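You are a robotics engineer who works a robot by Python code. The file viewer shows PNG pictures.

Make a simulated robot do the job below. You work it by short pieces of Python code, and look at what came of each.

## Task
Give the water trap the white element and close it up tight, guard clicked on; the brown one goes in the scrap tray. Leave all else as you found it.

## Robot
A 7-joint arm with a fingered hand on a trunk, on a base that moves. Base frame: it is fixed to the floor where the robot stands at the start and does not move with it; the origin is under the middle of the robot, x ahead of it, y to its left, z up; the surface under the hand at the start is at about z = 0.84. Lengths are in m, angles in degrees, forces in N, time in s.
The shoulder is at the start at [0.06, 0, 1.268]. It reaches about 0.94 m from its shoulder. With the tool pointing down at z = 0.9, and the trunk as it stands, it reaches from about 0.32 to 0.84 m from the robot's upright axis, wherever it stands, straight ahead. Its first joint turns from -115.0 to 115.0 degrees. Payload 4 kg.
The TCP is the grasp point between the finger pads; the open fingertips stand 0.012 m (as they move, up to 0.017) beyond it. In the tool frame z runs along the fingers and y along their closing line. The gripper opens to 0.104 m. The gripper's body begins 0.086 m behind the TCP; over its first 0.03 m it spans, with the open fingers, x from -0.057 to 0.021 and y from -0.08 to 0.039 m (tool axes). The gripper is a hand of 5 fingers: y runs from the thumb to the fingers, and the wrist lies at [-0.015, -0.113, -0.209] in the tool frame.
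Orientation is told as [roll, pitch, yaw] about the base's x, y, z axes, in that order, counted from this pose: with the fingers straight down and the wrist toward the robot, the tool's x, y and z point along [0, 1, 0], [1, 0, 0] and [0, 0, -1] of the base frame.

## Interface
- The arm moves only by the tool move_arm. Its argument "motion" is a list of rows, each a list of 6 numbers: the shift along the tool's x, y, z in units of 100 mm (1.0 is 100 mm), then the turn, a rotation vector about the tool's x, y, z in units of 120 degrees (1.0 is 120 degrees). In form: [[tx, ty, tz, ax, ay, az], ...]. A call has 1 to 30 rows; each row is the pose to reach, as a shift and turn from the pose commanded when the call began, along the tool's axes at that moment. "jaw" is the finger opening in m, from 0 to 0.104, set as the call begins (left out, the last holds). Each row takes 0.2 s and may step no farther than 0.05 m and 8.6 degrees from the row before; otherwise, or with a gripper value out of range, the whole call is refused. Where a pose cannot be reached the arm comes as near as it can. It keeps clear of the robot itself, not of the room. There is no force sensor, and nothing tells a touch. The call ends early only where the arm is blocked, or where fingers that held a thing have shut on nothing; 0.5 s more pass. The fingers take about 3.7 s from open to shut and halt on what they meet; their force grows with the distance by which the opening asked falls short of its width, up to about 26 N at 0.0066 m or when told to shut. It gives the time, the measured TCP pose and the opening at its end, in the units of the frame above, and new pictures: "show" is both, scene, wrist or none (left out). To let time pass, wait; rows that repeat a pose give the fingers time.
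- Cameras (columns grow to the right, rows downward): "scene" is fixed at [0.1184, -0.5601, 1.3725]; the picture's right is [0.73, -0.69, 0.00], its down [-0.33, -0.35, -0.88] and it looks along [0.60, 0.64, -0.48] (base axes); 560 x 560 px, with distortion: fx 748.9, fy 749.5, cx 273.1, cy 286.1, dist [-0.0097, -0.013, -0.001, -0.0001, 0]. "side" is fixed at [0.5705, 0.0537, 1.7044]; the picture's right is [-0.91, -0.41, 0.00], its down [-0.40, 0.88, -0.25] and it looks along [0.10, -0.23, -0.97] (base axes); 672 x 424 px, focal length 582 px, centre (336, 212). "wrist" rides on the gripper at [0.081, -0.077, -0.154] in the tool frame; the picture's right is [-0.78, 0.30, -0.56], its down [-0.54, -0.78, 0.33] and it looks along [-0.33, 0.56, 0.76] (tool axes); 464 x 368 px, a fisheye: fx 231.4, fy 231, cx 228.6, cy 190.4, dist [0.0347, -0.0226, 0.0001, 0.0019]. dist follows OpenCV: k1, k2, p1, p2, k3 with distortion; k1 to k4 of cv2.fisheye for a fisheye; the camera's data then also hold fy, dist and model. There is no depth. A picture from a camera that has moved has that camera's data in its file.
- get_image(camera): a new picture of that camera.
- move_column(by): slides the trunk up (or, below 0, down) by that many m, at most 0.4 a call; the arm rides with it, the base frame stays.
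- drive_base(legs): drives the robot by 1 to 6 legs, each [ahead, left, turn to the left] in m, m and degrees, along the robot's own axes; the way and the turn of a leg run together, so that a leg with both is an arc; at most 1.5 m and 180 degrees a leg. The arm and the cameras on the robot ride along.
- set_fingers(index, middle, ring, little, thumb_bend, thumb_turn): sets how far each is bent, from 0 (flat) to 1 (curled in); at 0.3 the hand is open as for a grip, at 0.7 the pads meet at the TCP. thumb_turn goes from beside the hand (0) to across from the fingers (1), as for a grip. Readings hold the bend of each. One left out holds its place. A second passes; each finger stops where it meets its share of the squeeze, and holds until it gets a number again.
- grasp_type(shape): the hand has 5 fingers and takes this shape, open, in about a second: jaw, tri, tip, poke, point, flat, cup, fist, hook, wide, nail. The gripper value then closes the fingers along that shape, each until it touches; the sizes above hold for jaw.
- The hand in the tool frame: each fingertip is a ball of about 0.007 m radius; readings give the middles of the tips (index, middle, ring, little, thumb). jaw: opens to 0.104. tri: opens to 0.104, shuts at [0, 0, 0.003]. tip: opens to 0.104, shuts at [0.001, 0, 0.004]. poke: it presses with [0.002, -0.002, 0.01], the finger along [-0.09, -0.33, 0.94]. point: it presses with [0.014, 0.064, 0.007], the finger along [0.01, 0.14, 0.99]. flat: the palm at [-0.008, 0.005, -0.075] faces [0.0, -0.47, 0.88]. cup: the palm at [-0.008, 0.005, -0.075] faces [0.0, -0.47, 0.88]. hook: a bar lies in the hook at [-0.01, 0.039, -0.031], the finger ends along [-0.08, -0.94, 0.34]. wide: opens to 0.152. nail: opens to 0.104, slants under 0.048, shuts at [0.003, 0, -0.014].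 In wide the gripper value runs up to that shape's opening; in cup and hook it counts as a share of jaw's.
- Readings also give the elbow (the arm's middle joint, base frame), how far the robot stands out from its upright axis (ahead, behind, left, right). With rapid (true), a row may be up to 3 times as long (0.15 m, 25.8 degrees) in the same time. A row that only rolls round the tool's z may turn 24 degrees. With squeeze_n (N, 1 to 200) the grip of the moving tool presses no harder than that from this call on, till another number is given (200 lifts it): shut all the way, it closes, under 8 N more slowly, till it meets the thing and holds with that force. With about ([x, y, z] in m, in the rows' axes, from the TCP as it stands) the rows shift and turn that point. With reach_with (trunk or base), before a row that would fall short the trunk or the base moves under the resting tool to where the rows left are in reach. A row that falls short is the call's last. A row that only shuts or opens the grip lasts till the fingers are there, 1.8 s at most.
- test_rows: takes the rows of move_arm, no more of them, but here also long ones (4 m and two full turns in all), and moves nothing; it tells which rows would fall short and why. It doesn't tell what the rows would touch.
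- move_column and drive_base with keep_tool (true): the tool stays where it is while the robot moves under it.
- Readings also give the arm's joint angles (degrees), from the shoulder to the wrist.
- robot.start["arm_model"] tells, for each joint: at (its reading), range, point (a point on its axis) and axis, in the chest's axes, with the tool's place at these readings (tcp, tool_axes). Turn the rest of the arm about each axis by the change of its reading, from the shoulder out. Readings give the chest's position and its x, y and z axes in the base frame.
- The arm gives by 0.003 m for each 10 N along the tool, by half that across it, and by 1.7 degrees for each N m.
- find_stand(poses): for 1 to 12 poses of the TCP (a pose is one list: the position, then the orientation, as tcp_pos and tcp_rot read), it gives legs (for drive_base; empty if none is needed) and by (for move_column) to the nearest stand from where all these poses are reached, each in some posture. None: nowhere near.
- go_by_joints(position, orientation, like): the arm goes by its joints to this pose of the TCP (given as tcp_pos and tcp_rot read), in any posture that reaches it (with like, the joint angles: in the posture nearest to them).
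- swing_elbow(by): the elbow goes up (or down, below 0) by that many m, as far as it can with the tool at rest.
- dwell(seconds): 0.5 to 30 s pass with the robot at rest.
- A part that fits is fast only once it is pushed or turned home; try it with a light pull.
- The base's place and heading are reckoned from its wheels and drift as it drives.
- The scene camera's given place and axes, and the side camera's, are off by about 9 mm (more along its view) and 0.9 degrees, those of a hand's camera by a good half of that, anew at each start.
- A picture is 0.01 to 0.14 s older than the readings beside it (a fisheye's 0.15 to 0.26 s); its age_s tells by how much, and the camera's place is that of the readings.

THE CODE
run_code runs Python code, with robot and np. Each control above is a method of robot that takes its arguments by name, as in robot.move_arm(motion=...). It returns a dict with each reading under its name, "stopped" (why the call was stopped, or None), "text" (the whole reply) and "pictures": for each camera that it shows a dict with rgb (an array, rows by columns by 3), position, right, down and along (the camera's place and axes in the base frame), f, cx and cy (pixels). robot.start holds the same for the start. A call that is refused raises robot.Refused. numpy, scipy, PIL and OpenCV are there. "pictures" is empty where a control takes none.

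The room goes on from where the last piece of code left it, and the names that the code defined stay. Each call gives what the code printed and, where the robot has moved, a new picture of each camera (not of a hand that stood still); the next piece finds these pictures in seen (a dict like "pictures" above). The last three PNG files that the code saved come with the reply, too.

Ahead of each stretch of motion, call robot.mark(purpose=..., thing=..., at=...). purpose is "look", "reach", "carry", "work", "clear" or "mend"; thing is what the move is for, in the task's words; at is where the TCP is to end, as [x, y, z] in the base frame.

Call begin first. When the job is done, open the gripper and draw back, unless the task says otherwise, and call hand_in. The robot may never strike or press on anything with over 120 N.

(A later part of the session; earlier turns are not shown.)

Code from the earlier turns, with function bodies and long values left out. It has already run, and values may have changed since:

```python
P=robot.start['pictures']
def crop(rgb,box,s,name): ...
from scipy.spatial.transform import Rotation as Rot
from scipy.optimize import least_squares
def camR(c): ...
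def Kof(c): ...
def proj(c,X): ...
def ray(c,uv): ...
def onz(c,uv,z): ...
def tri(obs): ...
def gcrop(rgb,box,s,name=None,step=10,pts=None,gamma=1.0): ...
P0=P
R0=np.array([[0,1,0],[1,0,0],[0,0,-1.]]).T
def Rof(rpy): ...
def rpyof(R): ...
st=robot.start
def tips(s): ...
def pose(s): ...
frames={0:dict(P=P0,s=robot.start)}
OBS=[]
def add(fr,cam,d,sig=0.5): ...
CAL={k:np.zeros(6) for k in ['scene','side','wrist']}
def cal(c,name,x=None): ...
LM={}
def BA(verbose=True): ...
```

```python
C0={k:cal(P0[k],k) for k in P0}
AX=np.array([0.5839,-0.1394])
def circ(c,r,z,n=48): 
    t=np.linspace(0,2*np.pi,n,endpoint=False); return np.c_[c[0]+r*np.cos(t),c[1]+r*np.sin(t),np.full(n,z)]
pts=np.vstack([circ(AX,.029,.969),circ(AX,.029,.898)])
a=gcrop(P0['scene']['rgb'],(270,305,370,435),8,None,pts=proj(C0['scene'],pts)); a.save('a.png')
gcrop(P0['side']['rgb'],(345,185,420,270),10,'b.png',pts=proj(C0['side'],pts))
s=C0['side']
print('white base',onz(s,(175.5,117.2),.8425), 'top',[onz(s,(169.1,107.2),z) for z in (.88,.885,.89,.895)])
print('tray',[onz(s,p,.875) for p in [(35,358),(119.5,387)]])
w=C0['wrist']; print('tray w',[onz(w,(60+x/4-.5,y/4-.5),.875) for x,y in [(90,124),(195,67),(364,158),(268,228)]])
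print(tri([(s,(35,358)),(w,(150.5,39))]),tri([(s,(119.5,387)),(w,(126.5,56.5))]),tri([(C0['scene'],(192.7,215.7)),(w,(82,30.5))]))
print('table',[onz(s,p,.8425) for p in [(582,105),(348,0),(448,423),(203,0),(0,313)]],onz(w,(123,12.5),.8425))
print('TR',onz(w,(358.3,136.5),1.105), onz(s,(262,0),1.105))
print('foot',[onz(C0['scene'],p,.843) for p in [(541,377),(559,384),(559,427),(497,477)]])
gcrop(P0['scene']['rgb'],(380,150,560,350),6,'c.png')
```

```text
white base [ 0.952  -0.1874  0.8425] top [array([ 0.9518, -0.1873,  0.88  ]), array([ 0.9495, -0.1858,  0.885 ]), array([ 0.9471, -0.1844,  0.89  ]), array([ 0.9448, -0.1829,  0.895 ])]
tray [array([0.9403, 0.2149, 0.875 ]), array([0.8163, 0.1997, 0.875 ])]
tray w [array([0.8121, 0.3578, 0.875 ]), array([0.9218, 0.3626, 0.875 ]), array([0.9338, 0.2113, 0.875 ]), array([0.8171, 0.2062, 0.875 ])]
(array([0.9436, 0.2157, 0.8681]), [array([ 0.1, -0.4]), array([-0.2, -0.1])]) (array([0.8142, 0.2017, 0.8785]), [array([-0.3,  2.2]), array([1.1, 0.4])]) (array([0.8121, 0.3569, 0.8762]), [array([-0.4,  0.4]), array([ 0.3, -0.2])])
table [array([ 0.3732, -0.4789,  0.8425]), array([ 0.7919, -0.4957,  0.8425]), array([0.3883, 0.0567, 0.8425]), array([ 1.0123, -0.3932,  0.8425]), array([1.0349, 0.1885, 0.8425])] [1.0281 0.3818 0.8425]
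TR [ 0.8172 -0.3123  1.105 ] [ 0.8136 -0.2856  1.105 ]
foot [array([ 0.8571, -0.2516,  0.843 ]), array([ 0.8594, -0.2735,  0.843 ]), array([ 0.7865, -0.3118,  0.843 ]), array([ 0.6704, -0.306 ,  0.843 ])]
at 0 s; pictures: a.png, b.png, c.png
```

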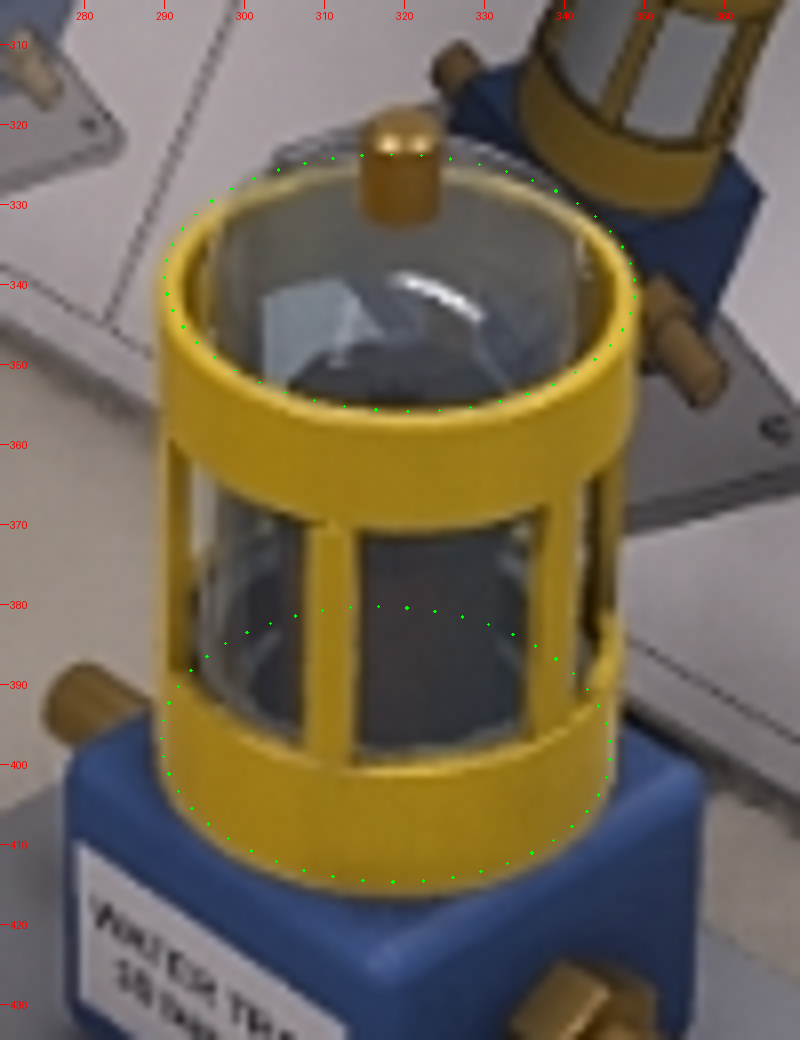

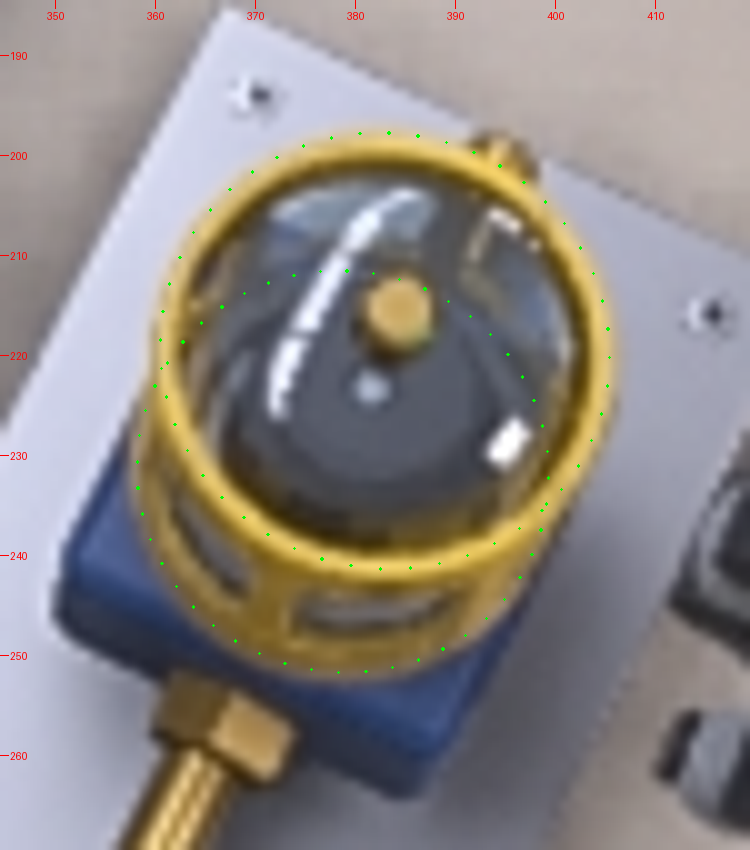

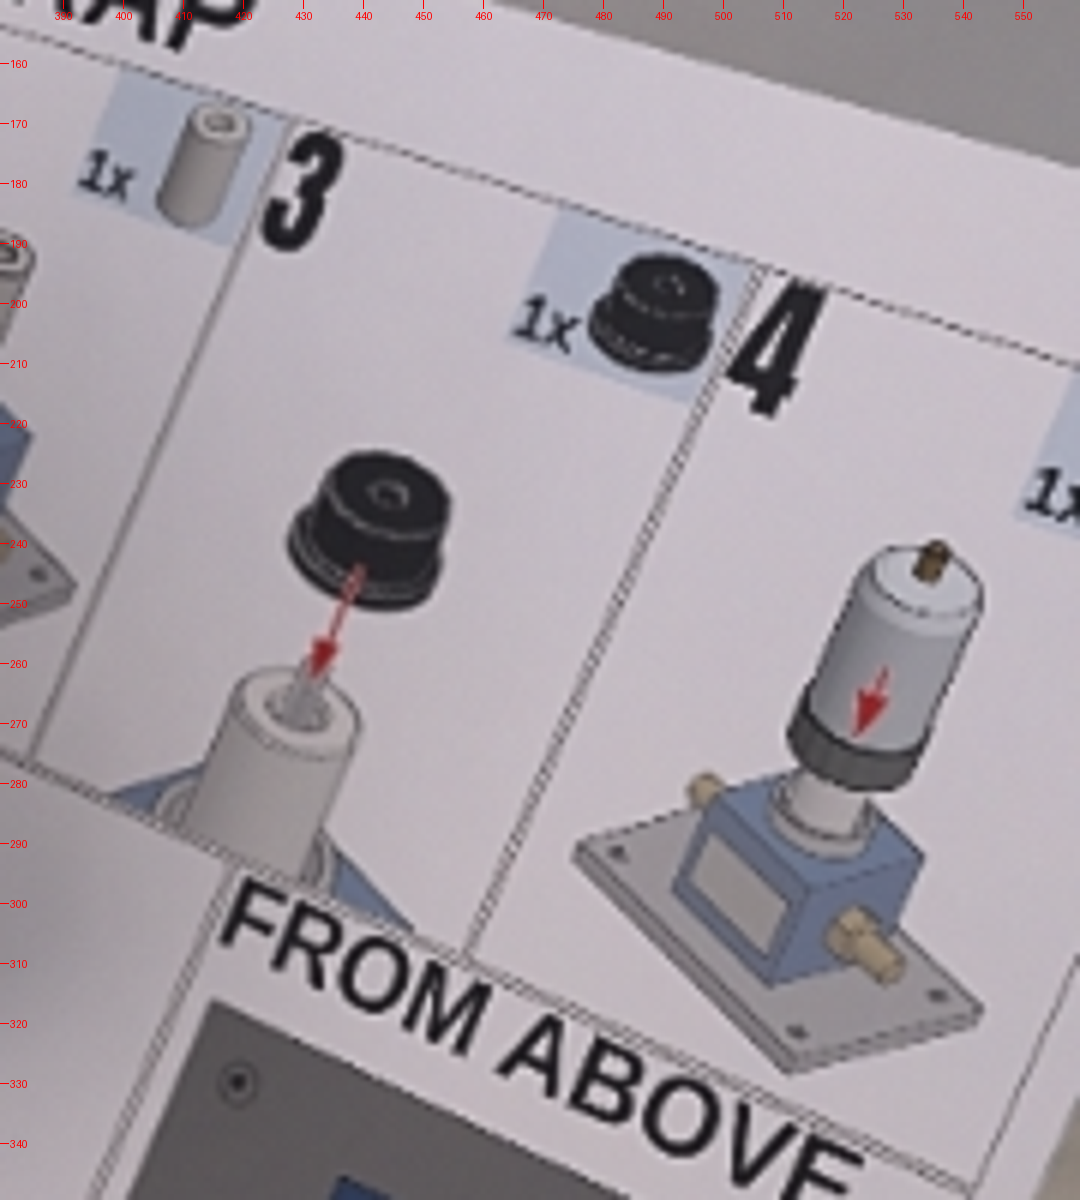

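```python
from scipy.spatial.transform import Slerp
CMD=[np.array(robot.start['tcp_pos'],float),Rof([0,0,0])]
last=robot.start
def Y(yaw,pitch=0,roll=0): return Rof([roll,pitch,yaw])
def row(p,R,base=None):
    p0,Rb=CMD if base is None else base
    return list(np.r_[Rb.T@(np.array(p)-p0)/0.1,Rot.from_matrix(Rb.T@R).as_rotvec(degrees=True)/120])
def rows_of(poses,base=None):
    out=[];prev=np.zeros(3)
    for p,R in poses:
        r=np.array(row(p,R,base)); v=r[3:]*120; a=np.linalg.norm(v)
        if a>1e-6:
            c=[v/a*(a+360*k) for k in (-2,-1,0,1)]; v=min(c,key=lambda u:np.linalg.norm(u-prev))
        elif np.linalg.norm(prev)>180: v=prev/np.linalg.norm(prev)*360
        prev=v; r[3:]=v/120; out.append([float(x) for x in r])
    return out
for sgn in (1,-1):
    ps=[([*AX,1.03],Y(0)),([*AX,0.965],Y(0))]+[([*AX,0.965],Y(sgn*a)) for a in range(15,271,15)]
    r=robot.test_rows(motion=rows_of(ps)); print(sgn,r['text']); print({k:v for k,v in r.items() if k!='text'})
```

```text
1 every row is in reach
fingertips at the last pose, as now bent (base frame): [[0.59, -0.198, 0.963], [0.573, -0.199, 0.962], [0.556, -0.199, 0.966], [0.541, -0.197, 0.985], [0.584, -0.081, 0.964]]
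{'stopped': None, 'every row is in reach': '', 'fingertips at the last pose, as now bent (base frame)': [[0.59, -0.198, 0.963], [0.573, -0.199, 0.962], [0.556, -0.199, 0.966], [0.541, -0.197, 0.985], [0.584, -0.081, 0.964]], 'pictures': {}}
-1 would fall short: row 17, 18, 19, 20 (row 17: joint 6, 7 at its end (1 is at the shoulder); short by 0.002 m and 16.0 degrees; another posture of the arm reaches the last pose; with reach_with the robot looks for a place from which the rows are in reach)
fingertips at the last pose, as now bent (base frame): [[0.578, -0.082, 0.963], [0.595, -0.081, 0.962], [0.612, -0.081, 0.966], [0.627, -0.083, 0.985], [0.584, -0.199, 0.964]]
{'stopped': None, 'would fall short': 'row 17, 18, 19, 20 (row 17: joint 6, 7 at its end (1 is at the shoulder); short by 0.002 m and 16.0 degrees; another posture of the arm reaches the last pose; with reach_with the robot looks for a place from which the rows are in reach)', 'fingertips at the last pose, as now bent (base frame)': [[0.578, -0.082, 0.963], [0.595, -0.081, 0.962], [0.612, -0.081, 0.966], [0.627, -0.083, 0.985], [0.584, -0.199, 0.964]], 'pictures': {}}
at 0 s; pictures: scene, wrist, side
```

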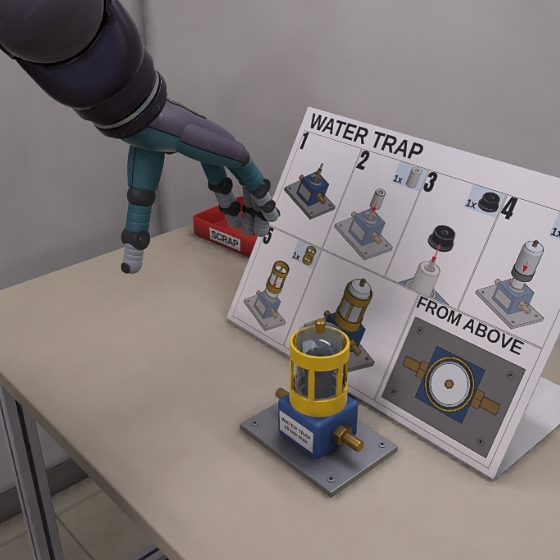

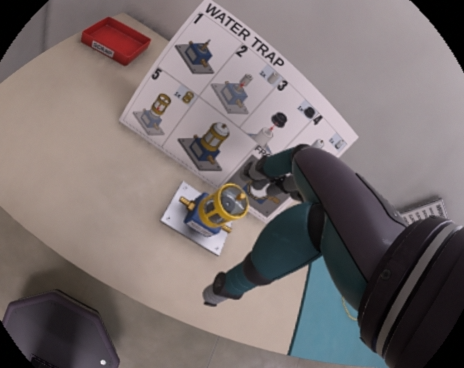

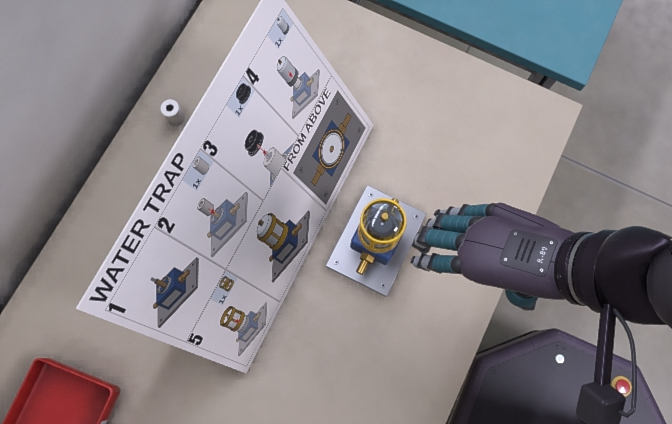

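```python
def path(wps,v=0.035,w=7.5,blend=0.03,ease=True,start=None,wz=None):
    """smooth path through waypoints [(p,R)], corners rounded; returns row poses"""
    pts=[CMD if start is None else start]+[(np.array(p,float),R) for p,R in wps]
    Ps=np.array([p for p,_ in pts]); n=len(pts)
    sl=Slerp(np.arange(n),Rot.from_matrix([R for _,R in pts]))
    u=np.linspace(0,n-1,400*(n-1)+1)
    X=np.c_[[np.interp(u,np.arange(n),Ps[:,i]) for i in range(3)]].T
    L=np.linalg.norm(np.diff(Ps,axis=0),axis=1)
    bl=np.broadcast_to(blend,(max(n-2,0),)) if n>2 else []
    for i in range(1,n-1):
        b=min(bl[i-1],L[i-1]/2,L[i]/2)
        if b<1e-4: continue
        u0,u1=i-b/L[i-1],i+b/L[i]; m=(u>=u0)&(u<=u1)
        t=np.where(u[m]<i,.5*(u[m]-u0)/(i-u0),.5+.5*(u[m]-i)/(u1-i))[:,None]
        a=Ps[i]+(Ps[i-1]-Ps[i])*b/L[i-1]; c=Ps[i]+(Ps[i+1]-Ps[i])*b/L[i]
        X[m]=(1-t)**2*a+2*t*(1-t)*Ps[i]+t**2*c
    Rs=sl(u); da=np.degrees((Rs[:-1].inv()*Rs[1:]).magnitude())
    cost=np.r_[0,np.cumsum(np.maximum(np.linalg.norm(np.diff(X,axis=0),axis=1)/v,da/w)+1e-9)]
    T=cost[-1]
    N=max(1,int(np.ceil(T-1e-4)))
    while True:
        wt=np.ones(N)
        if ease and N>=3:
            wt[0]=.5; wt[-1]=.4
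            if N>=6: wt[-2]=.75
        if wt.sum()>=T-1e-4: break
        N+=1
    uu=np.interp(np.cumsum(wt)/wt.sum()*T,cost,u); uu[-1]=n-1
    return [(np.array([np.interp(a,u,X[:,i]) for i in range(3)]),sl(a).as_matrix()) for a in uu]
def brief(r):
    p,R=pose(r)
    print('t',r['time'],'stop',r['stopped'],'pos',p,'rot',r['tcp_rot'],'err mm',np.round((p-CMD[0])*1e3,1),'deg',np.round(Rot.from_matrix(R@CMD[1].T).as_rotvec(degrees=True),1),'gap',r['finger_gap'])
def run(poses,quiet=False,**kw):
    global last
    poses=list(poses); nc=int(np.ceil(len(poses)/30)); k=int(np.ceil(len(poses)/nc))
    for i in range(0,len(poses),k):
        ch=poses[i:i+k]
        r=robot.move_arm(motion=rows_of(ch),**kw); last=r
        if r['stopped'] or 'short' in r['text']:
            print('!!',r['text']); brief(r); CMD[0],CMD[1]=pose(r); raise RuntimeError('stopped')
        CMD[0],CMD[1]=np.array(ch[-1][0],float),ch[-1][1]
    if not quiet: brief(r)
    return r
def hold(n=1,**kw): return run([(CMD[0],CMD[1])]*n,**kw)
def test(poses,base=None): print(robot.test_rows(motion=rows_of(poses,base))['text'].split('\nfingertips')[0])
def snap():
    fr=max(frames)+1; Pn={}
    for k in ('scene','side','wrist'):
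        r=robot.get_image(camera=k); Pn[k]=r['pictures'][k]
    frames[fr]=dict(P=Pn,s=r if 'tcp_pos' in r else last); print('frame',fr); return fr
def CC(fr,k): return cal(frames[fr]['P'][k],k)
def IM(fr,k): return frames[fr]['P'][k]['rgb']
robot.mark(purpose='reach',thing='guard',at=[0.584,-0.138,0.962])
r=robot.grasp_type(shape='tri'); print(r['text'])
r=run(path([([0.575,-0.134,1.055],Y(0)),([0.5839,-0.1382,1.015],Y(0))],blend=.03),jaw=0.084)
print(r['text'])
fr=snap()
```

```text
time: 0.9
tcp_pos: [0.4712, -0.0858, 1.0978]
tcp_rot: [-0.1, 0.2, 0.0]
finger_gap: 0.1022
shape: tri
bend: [0.31, 0.3, 0.92, 0.92, 0.3, 0.97]
fingertips: [[0.0083, 0.0585, 0.0021], [-0.0088, 0.0588, 0.0044], [-0.0252, -0.0083, -0.0504], [-0.0359, -0.0102, -0.056], [0.0, -0.059, 0.0026]]
joint angles: [27.1, 19.9, 9.2, 126.1, -83.4, -8.4, 66.6]
elbow: [0.1648, -0.0538, 1.5975]
trunk travel left (down, up): [-0.848, 0.142]
robot x, y, heading: [0.0003, 0.0031, 0.2]
stands out: [0.548, 0.276, 0.276, 0.276]
chest position: [0.0016, 0.0014, 1.2674]
chest axes: [[1.0, 0.0, -0.001], [0.0, 1.0, -0.0003], [0.001, 0.0003, 1.0]]
t 3.5 stop None pos [ 0.585  -0.1387  1.0146] rot [0.0, 0.2, 0.0] err mm [ 1.1 -0.5 -0.4] deg [0.  0.2 0. ] gap 0.084
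time: 3.5
tcp_pos: [0.585, -0.1387, 1.0146]
tcp_rot: [0.0, 0.2, 0.0]
finger_gap: 0.084
shape: tri
bend: [0.37, 0.38, 0.95, 0.96, 0.38, 0.98]
fingertips: [[0.0095, 0.0493, 0.0042], [-0.0095, 0.049, 0.0037], [-0.0259, -0.0073, -0.0544], [-0.0352, -0.0085, -0.063], [-0.0001, -0.0501, 0.0034]]
joint angles: [26.2, 44.5, 7.1, 102.3, -81.6, -8.5, 61.5]
elbow: [0.2801, -0.1079, 1.518]
joints allow a turn about the tool's z of: [0.0, 0.0]
trunk travel left (down, up): [-0.848, 0.142]
robot x, y, heading: [0.0003, 0.0031, 0.2]
stands out: [0.658, 0.276, 0.276, 0.276]
chest position: [0.0012, 0.0007, 1.2663]
chest axes: [[1.0, 0.0, -0.0016], [0.0, 1.0, 0.0], [0.0016, 0.0, 1.0]]
frame 1
at 4 s; pictures: scene, wrist, side
```

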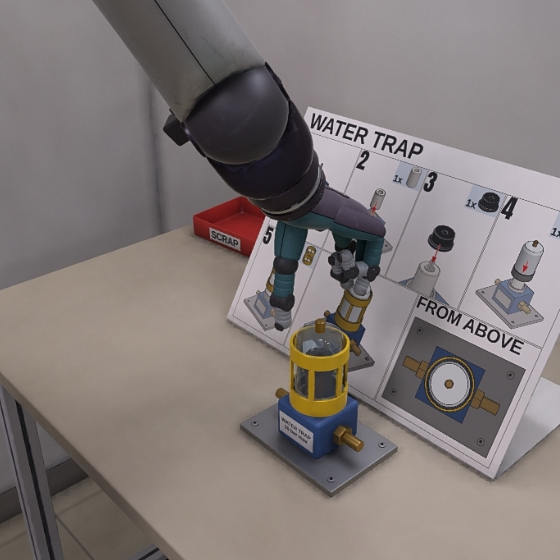

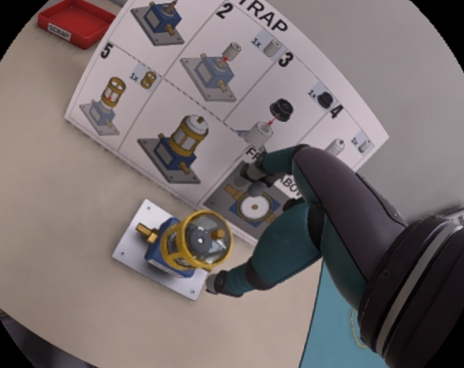

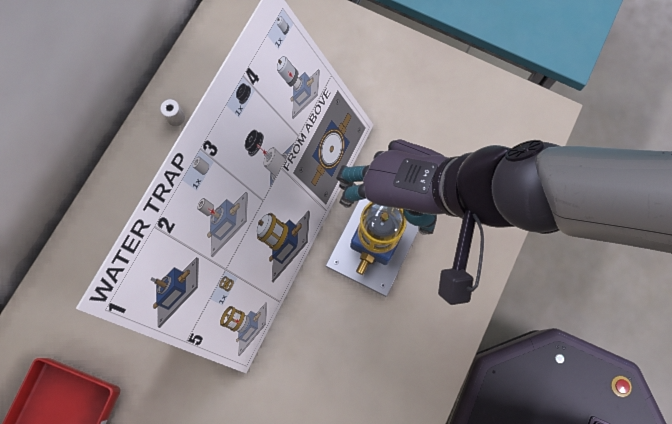

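```python
print(robot.get_image(camera='side')['text'][:300])
def lmpts(): return np.array([LM[n] for n in ['A','B','C','D','cA','cB','cC','cD','top0','stem']])
gcrop(IM(1,'wrist'),(105,150,285,310),6,'a.png',pts=proj(CC(1,'wrist'),np.vstack([lmpts(),tips(frames[1]['s'])])),gamma=.8)
gcrop(IM(1,'scene'),(260,200,400,360),7,'b.png',pts=proj(CC(1,'scene'),tips(frames[1]['s'])),gamma=.7)
gcrop(IM(1,'side'),(330,130,450,240),9,'c.png',pts=proj(CC(1,'side'),tips(frames[1]['s'])),gamma=.8)
```

```text
taken
at 4 s; pictures: a.png, b.png, c.png
```

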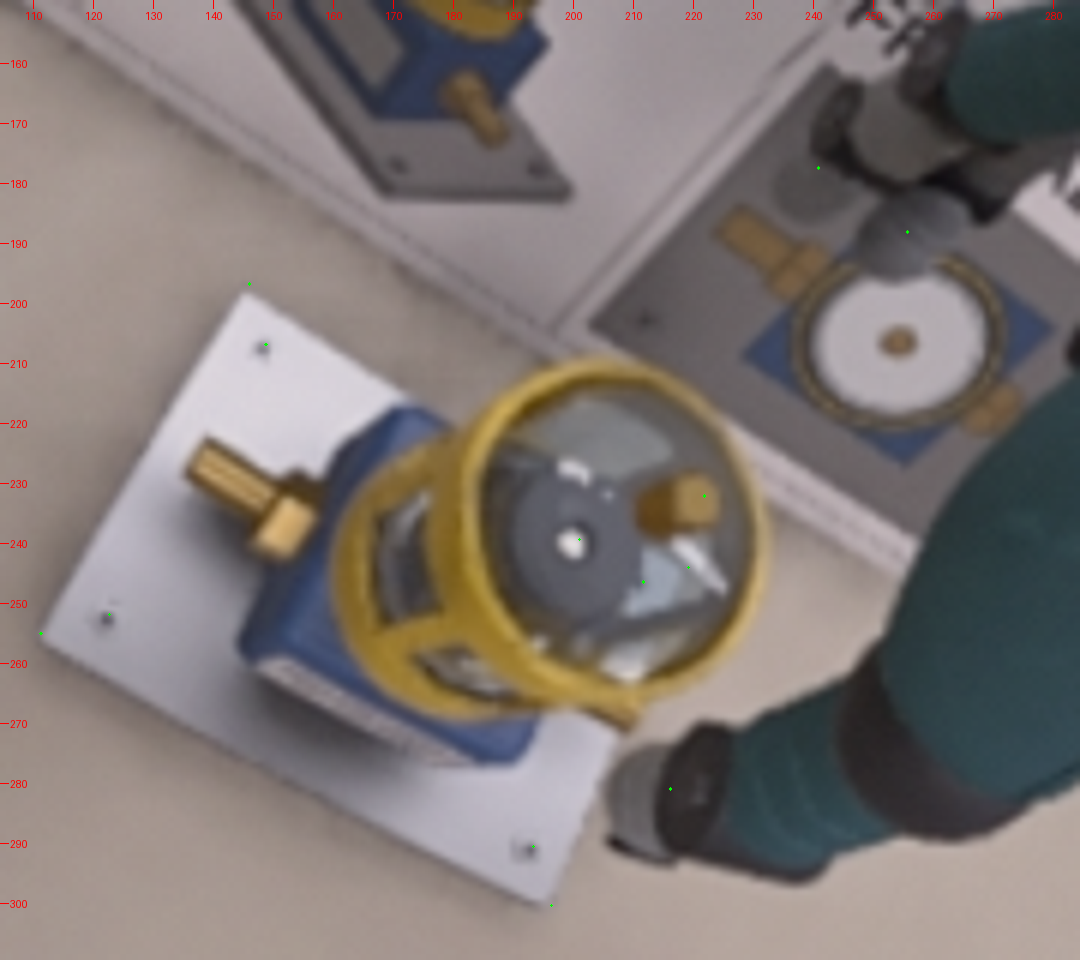

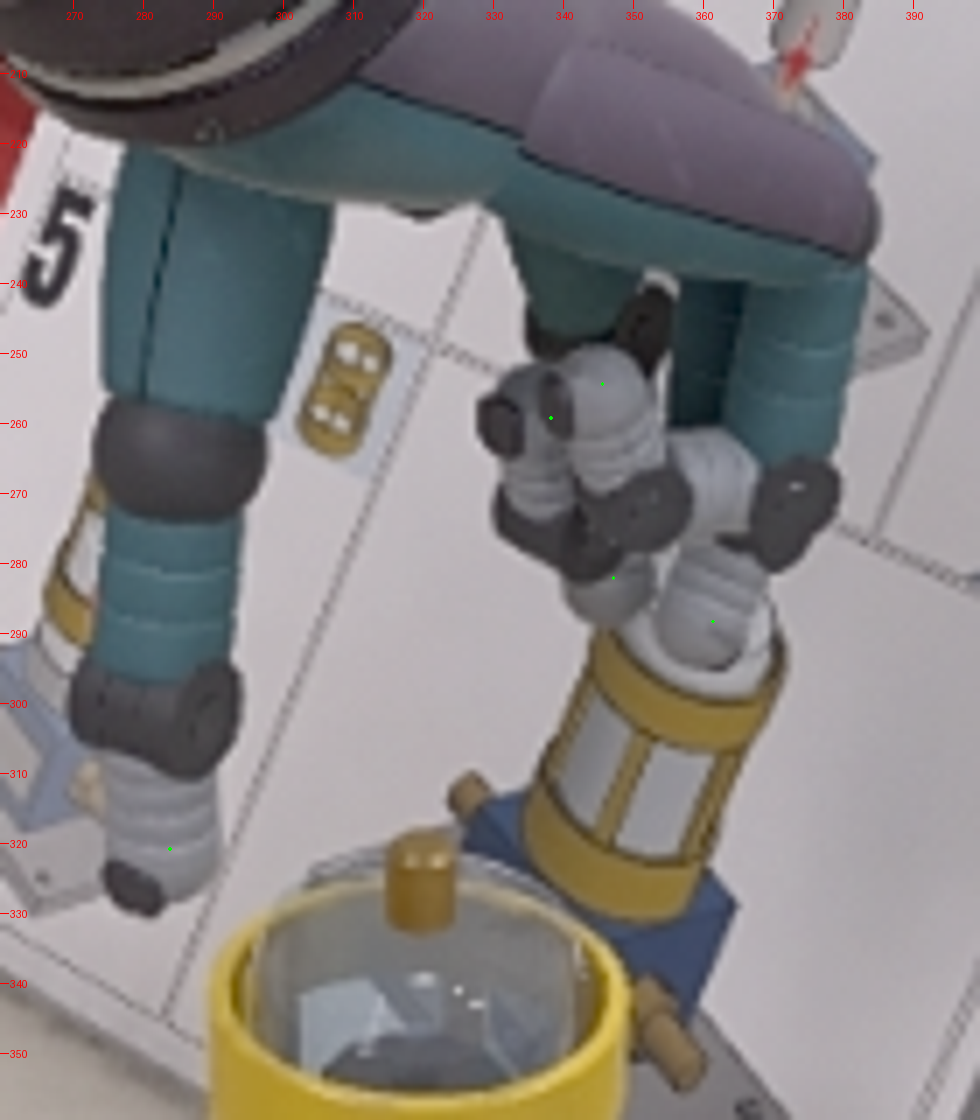

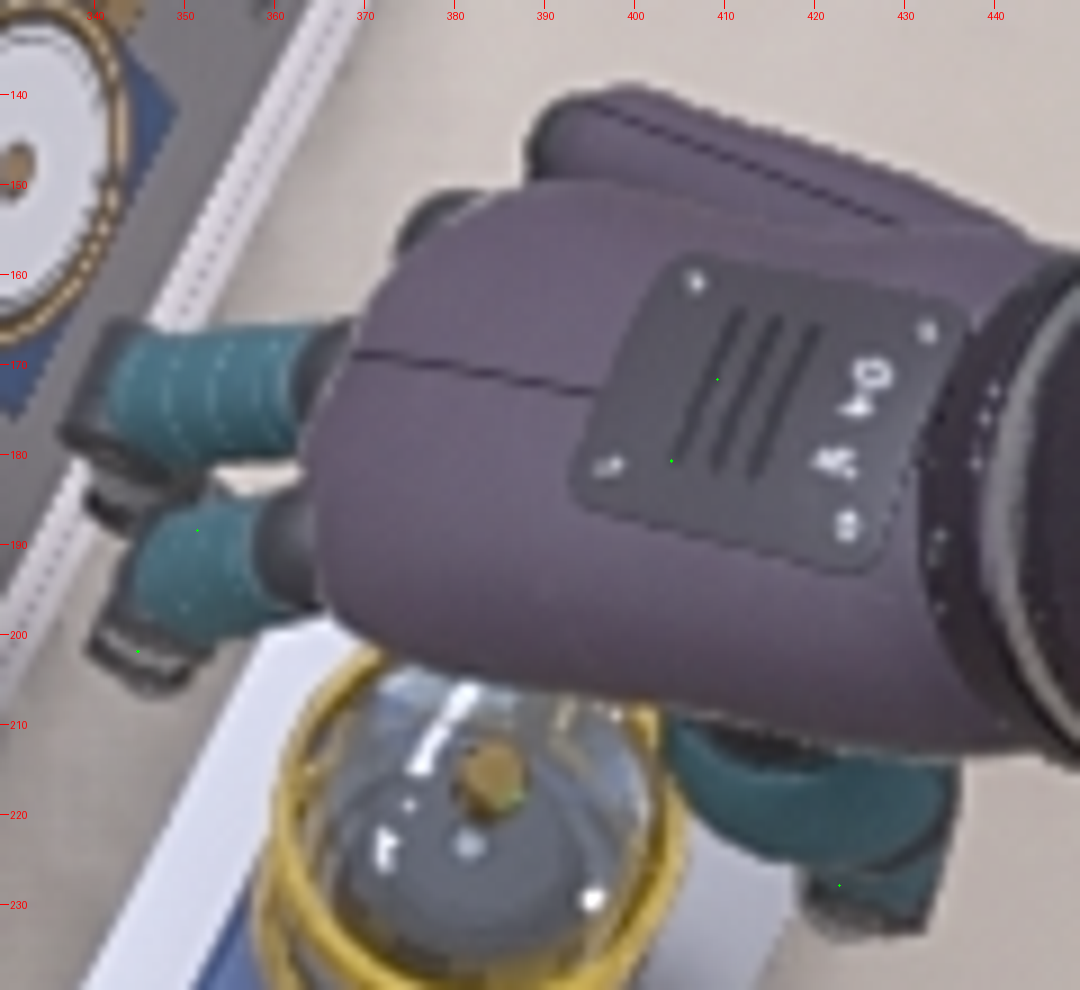

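```python
def px(box,s,d): return {k:(v[0]/s+box[0]-.5,v[1]/s+box[1]-.5) for k,v in d.items()}
add(1,'wrist',px((105,150),6,dict(D=(263,349),C=(106,620),B=(529,850),top0=(696,501),stem=(572,544))),.4)
add(1,'wrist',px((105,150),6,dict(cD=(246,290),cC=(37,640),cB=(546,906))),.7)
add(1,'wrist',px((105,150),6,dict(f0=(810,182),f1=(897,243),f4=(657,797))),1.5)
add(1,'wrist',dict(BL=(65,117)),1)
add(1,'scene',px((260,200),7,dict(f0=(608,585),f1=(702,626),f4=(160,853))),1)
add(0,'side',px((400,180),6,dict(h_1=(693,321),h_2=(908,375),h_3=(849,541),h_4=(633,476))),.4)
add(1,'side',px((330,130),9,dict(h_1=(695,281),h_2=(927,331),h_3=(847,526),h_4=(608,467))),.4)
BA()
```

```text
0 side rms 0.26 {}
0 scene rms 0.42 {}
0 wrist rms 0.82 {}
1 wrist rms 0.54 {}
1 scene rms 0.89 {}
1 side rms 0.09 {}
{'scene': array([-0.0003, -0.0041,  0.0029, -0.004 ,  0.005 ,  0.0082]), 'side': array([ 0.0041,  0.0003,  0.0079,  0.0038,  0.0027, -0.0108]), 'wrist': array([-0.0033,  0.0038, -0.004 , -0.0035, -0.0091,  0.0055])}
A [ 0.62   -0.1987  0.8504] [0.0009 0.0008 0.0013]
B [ 0.5441 -0.1958  0.8504] [0.0007 0.0008 0.0013]
BL [0.674  0.1116 0.8448] [0.0015 0.0016 0.0019]
BR [ 0.6642 -0.3044  0.8447] [0.0016 0.0013 0.0018]
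C [ 0.5483 -0.0804  0.8504] [0.0008 0.0008 0.0013]
D [ 0.6241 -0.0831  0.8504] [0.0009 0.0008 0.0013]
TL [0.8249 0.1094 1.105 ] [0.0023 0.0019 0.002 ]
cA [ 0.6309 -0.2109  0.8482] [0.0013 0.0011 0.0014]
cB [ 0.5325 -0.2067  0.8482] [0.0009 0.001  0.0014]
cC [ 0.5371 -0.0689  0.8482] [0.0009 0.001  0.0014]
cD [ 0.6361 -0.0725  0.8482] [0.0012 0.001  0.0014]
h_1 [-0.0293 -0.0019 -0.1064] [0.0016 0.001  0.0045]
h_2 [-0.0288 -0.0285 -0.1229] [0.0016 0.0011 0.0044]
h_3 [-0.0037 -0.0291 -0.1223] [0.0015 0.0011 0.0043]
h_4 [-0.0038 -0.0017 -0.1078] [0.0016 0.001  0.0045]
stem [ 0.5842 -0.1394  0.9477] [0.0007 0.0007 0.0013]
top0 [ 0.5841 -0.1393  0.9906] [0.0007 0.0005 0.0007]
at 4 s; pictures: none, as the robot has not moved
```

```python
AX=np.array([0.5841,-0.1394])
r=run(path([([0.5834,-0.1391,0.9635],Y(0))],v=.025))
r=hold(1,jaw=0.0); print(r['text'])
fr=snap()
gcrop(IM(fr,'scene'),(260,240,400,430),6,'a.png',gamma=.8)
gcrop(IM(fr,'wrist'),(130,140,310,310),6,'b.png',gamma=.8)
```

```text
t 4.8 stop None pos [ 0.5834 -0.1405  0.9646] rot [0.0, 0.2, 0.0] err mm [ 0.  -1.4  1.1] deg [0.  0.2 0. ] gap 0.084
t 7.3 stop None pos [ 0.5835 -0.1403  0.9643] rot [0.0, 0.2, 0.1] err mm [ 0.1 -1.2  0.8] deg [-0.   0.2  0.1] gap 0.0469
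time: 7.3
tcp_pos: [0.5835, -0.1403, 0.9643]
tcp_rot: [0.0, 0.2, 0.1]
finger_gap: 0.0469
shape: tri
bend: [0.5, 0.5, 1.0, 1.0, 0.56, 1.0]
fingertips: [[0.0093, 0.033, 0.004], [-0.0098, 0.0327, 0.0046], [-0.0242, -0.0073, -0.0636], [-0.0351, -0.0083, -0.0687], [-0.0007, -0.0328, 0.0027]]
joint angles: [18.4, 51.6, -3.1, 100.8, -61.3, -16.0, 45.2]
elbow: [0.3216, -0.0862, 1.4833]
joints allow a turn about the tool's z of: [200.0, -330.0]
trunk travel left (down, up): [-0.848, 0.142]
robot x, y, heading: [0.0003, 0.0031, 0.2]
stands out: [0.65, 0.276, 0.276, 0.276]
chest position: [0.0015, 0.0007, 1.2663]
chest axes: [[1.0, 0.0, -0.0018], [0.0, 1.0, 0.0], [0.0018, 0.0, 1.0]]
frame 2
at 7 s; pictures: scene, wrist, side, a.png, b.png
```

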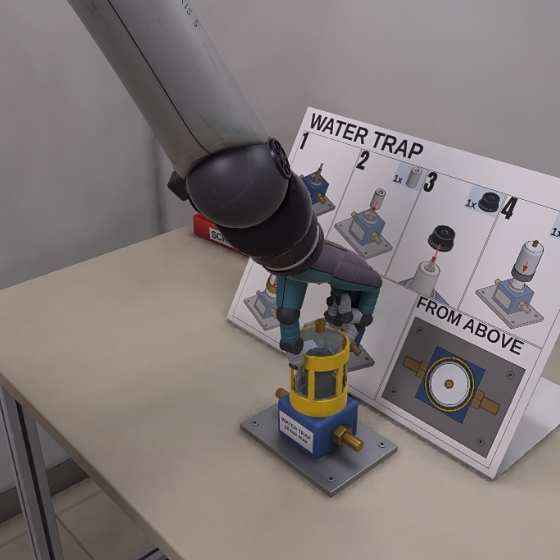

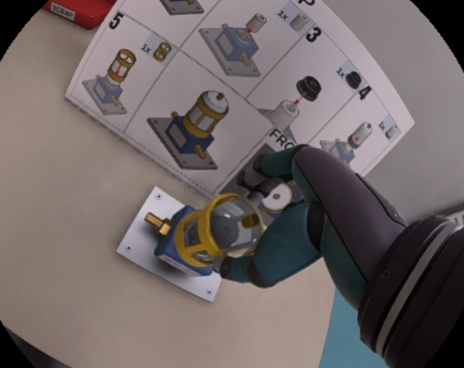

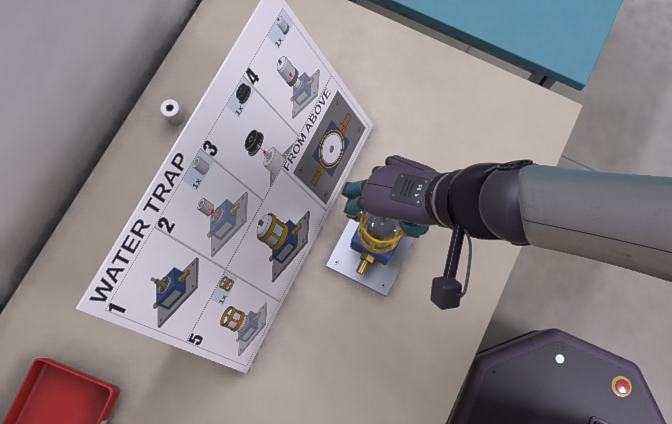

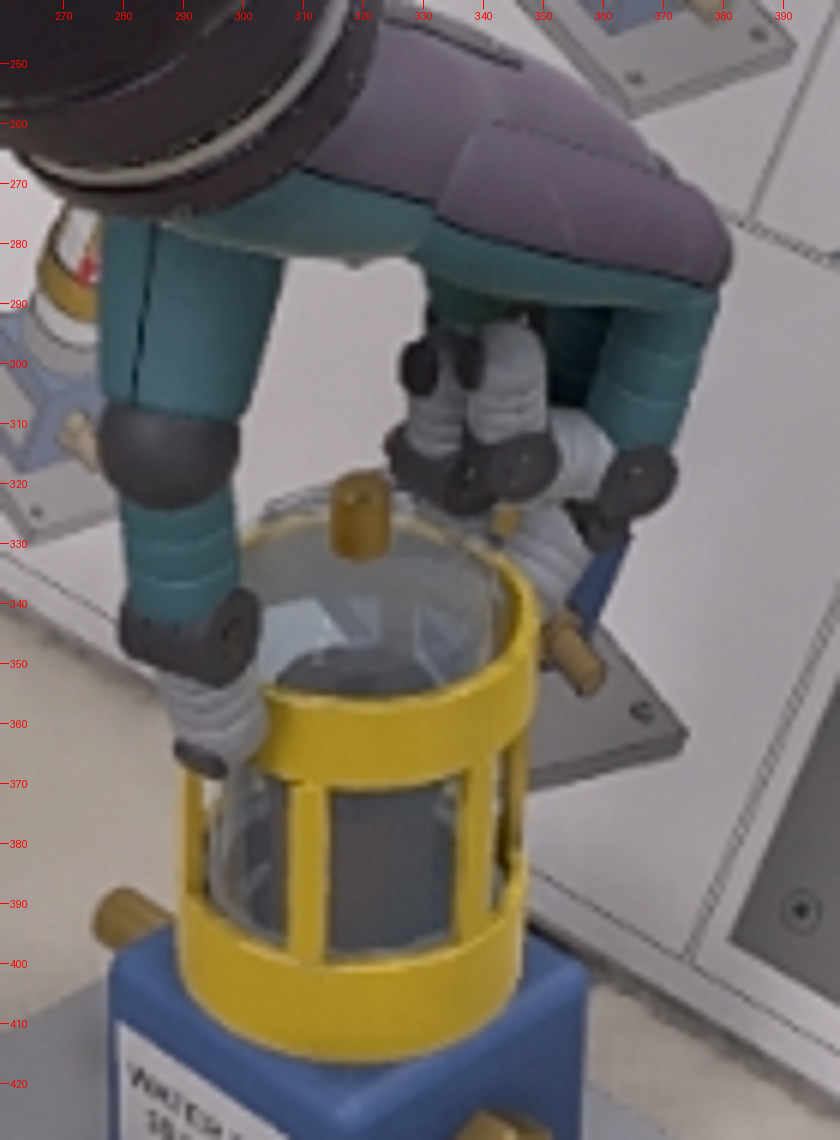

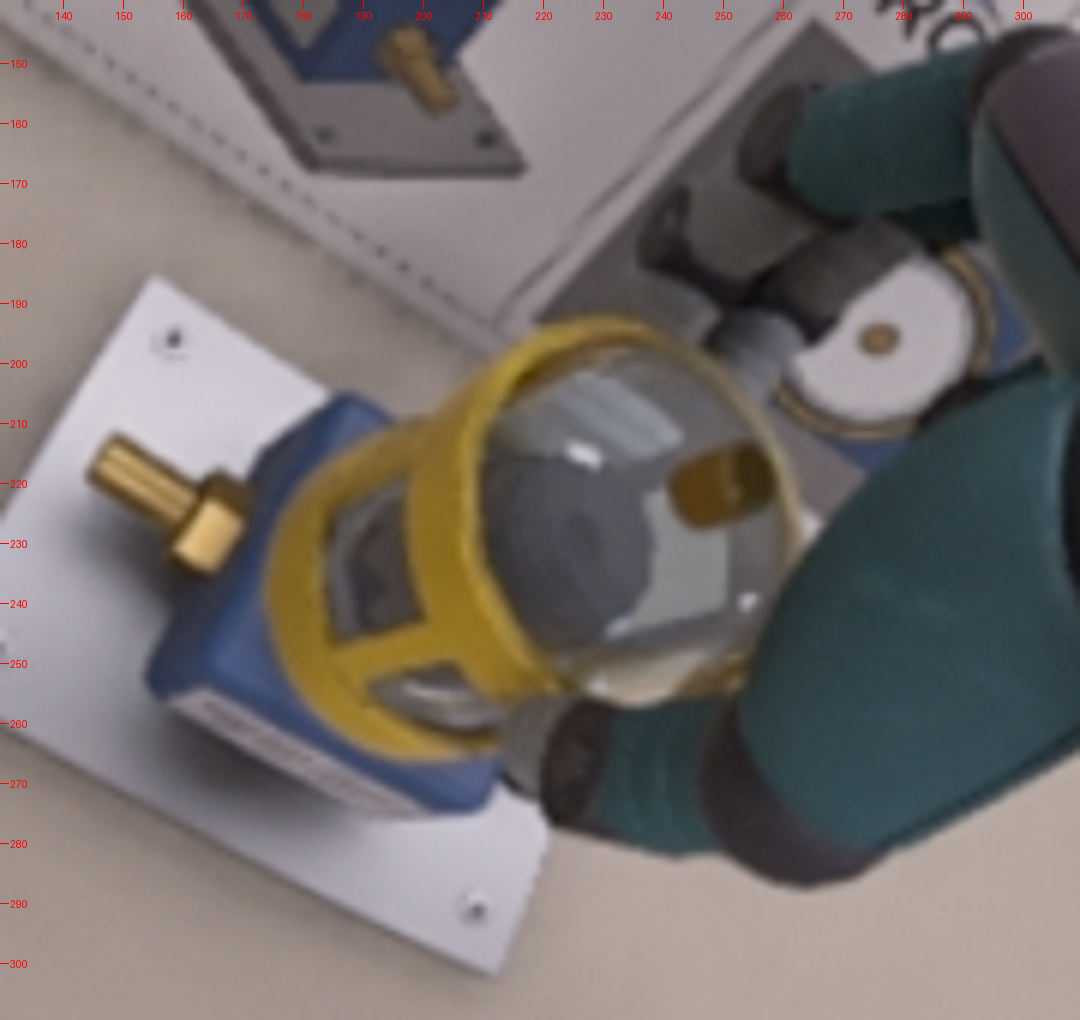

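```python
add(2,'wrist',px((130,140),6,dict(D=(174,339),B=(477,911))),.4)
add(2,'wrist',px((130,140),6,dict(cD=(154,273),cB=(495,976))),.7)
G0=CMD[0].copy()
robot.mark(purpose='work',thing='guard',at=[0.584,-0.139,0.99])
r=run([(G0+[0,0,dz],Y(0)) for dz in (.002,.004,.007,.010,.014,.019,.025)])
print(r['fingertips'])
fr=snap()
gcrop(IM(fr,'scene'),(260,240,400,430),6,'a.png',gamma=.8)
```

```text
t 9.2 stop None pos [ 0.5826 -0.1401  0.9897] rot [-0.1, 0.2, 0.0] err mm [-0.8 -1.   1.2] deg [-0.1  0.2  0. ] gap 0.046
[[0.009, 0.034, 0.0041], [-0.0098, 0.0327, 0.0046], [-0.025, -0.0035, -0.066], [-0.037, -0.0044, -0.0702], [-0.0002, -0.0315, 0.0025]]
frame 3
at 9 s; pictures: scene, wrist, side, a.png
```

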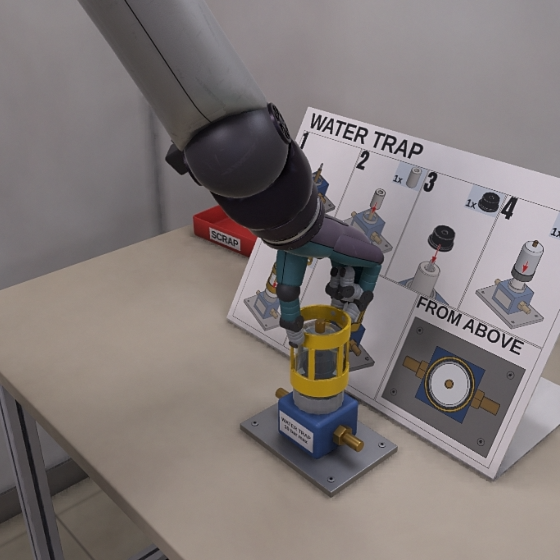

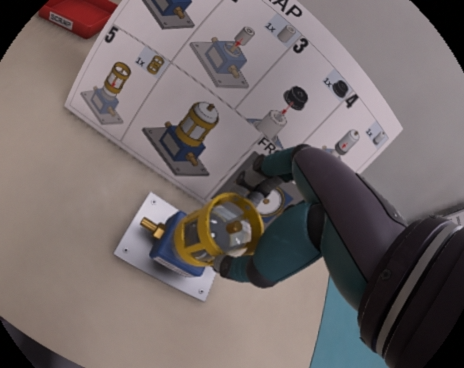

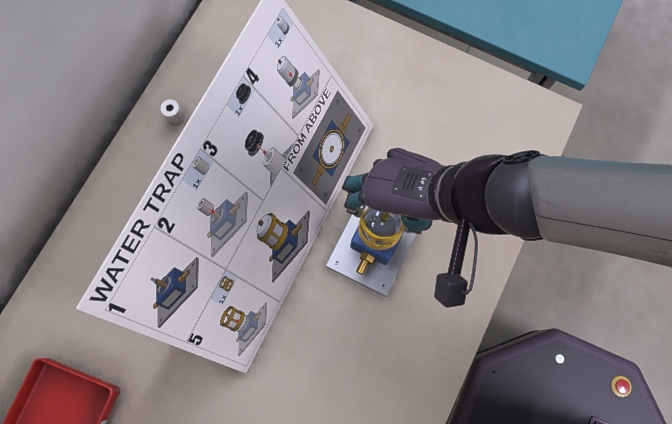

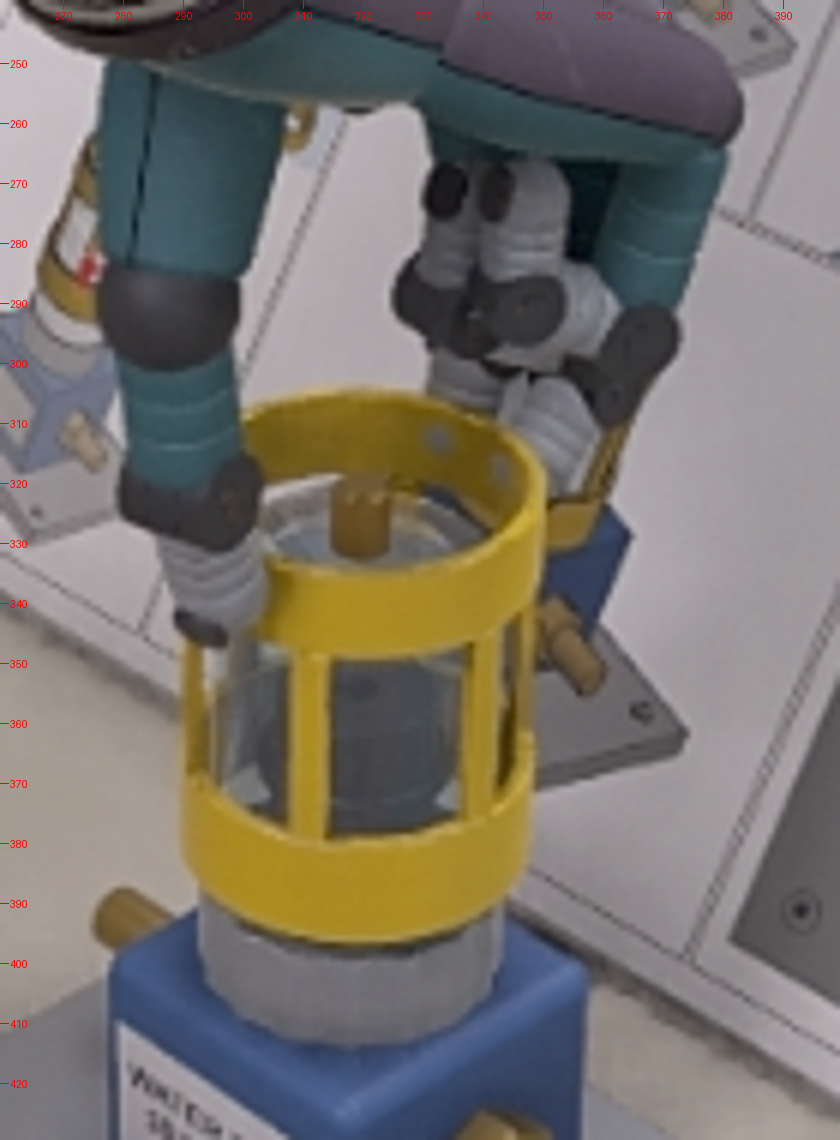

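```python
GP=np.array([0.54,0.13,0.908])
robot.mark(purpose='carry',thing='guard',at=list(GP))
ps=path([([*G0[:2],1.095],Y(0)),([0.555,0.02,1.085],Y(0)),([*GP[:2],1.0],Y(0)),([*GP[:2],0.918],Y(0))],blend=[.028,.05,.05],v=.032)
ps+=[(GP+[0,0,.004],Y(0)),(GP,Y(0))]
r=run(ps); print(r['fingertips'])
fr=snap()
u=proj(CC(fr,'scene'),GP)[0].astype(int)
pts=np.vstack([circ(GP,.0295,.8405),circ(GP,.0295,.9125)])
gcrop(IM(fr,'scene'),(u[0]-60,u[1]-60,u[0]+60,u[1]+80),7,'a.png',gamma=.8,pts=proj(CC(fr,'scene'),pts))
gcrop(IM(fr,'wrist'),(130,140,310,310),6,'b.png',gamma=.8,pts=proj(CC(fr,'wrist'),pts))
```

```text
t 14.0 stop None pos [0.5406 0.1298 0.9088] rot [-0.1, 0.2, 0.0] err mm [ 0.6 -0.2  0.8] deg [-0.1  0.2  0. ] gap 0.0459
[[0.009, 0.034, 0.0041], [-0.0098, 0.0327, 0.0046], [-0.025, -0.0035, -0.066], [-0.037, -0.0044, -0.0702], [-0.0011, -0.0322, 0.0026]]
frame 4
at 14 s; pictures: scene, wrist, side, a.png, b.png
```

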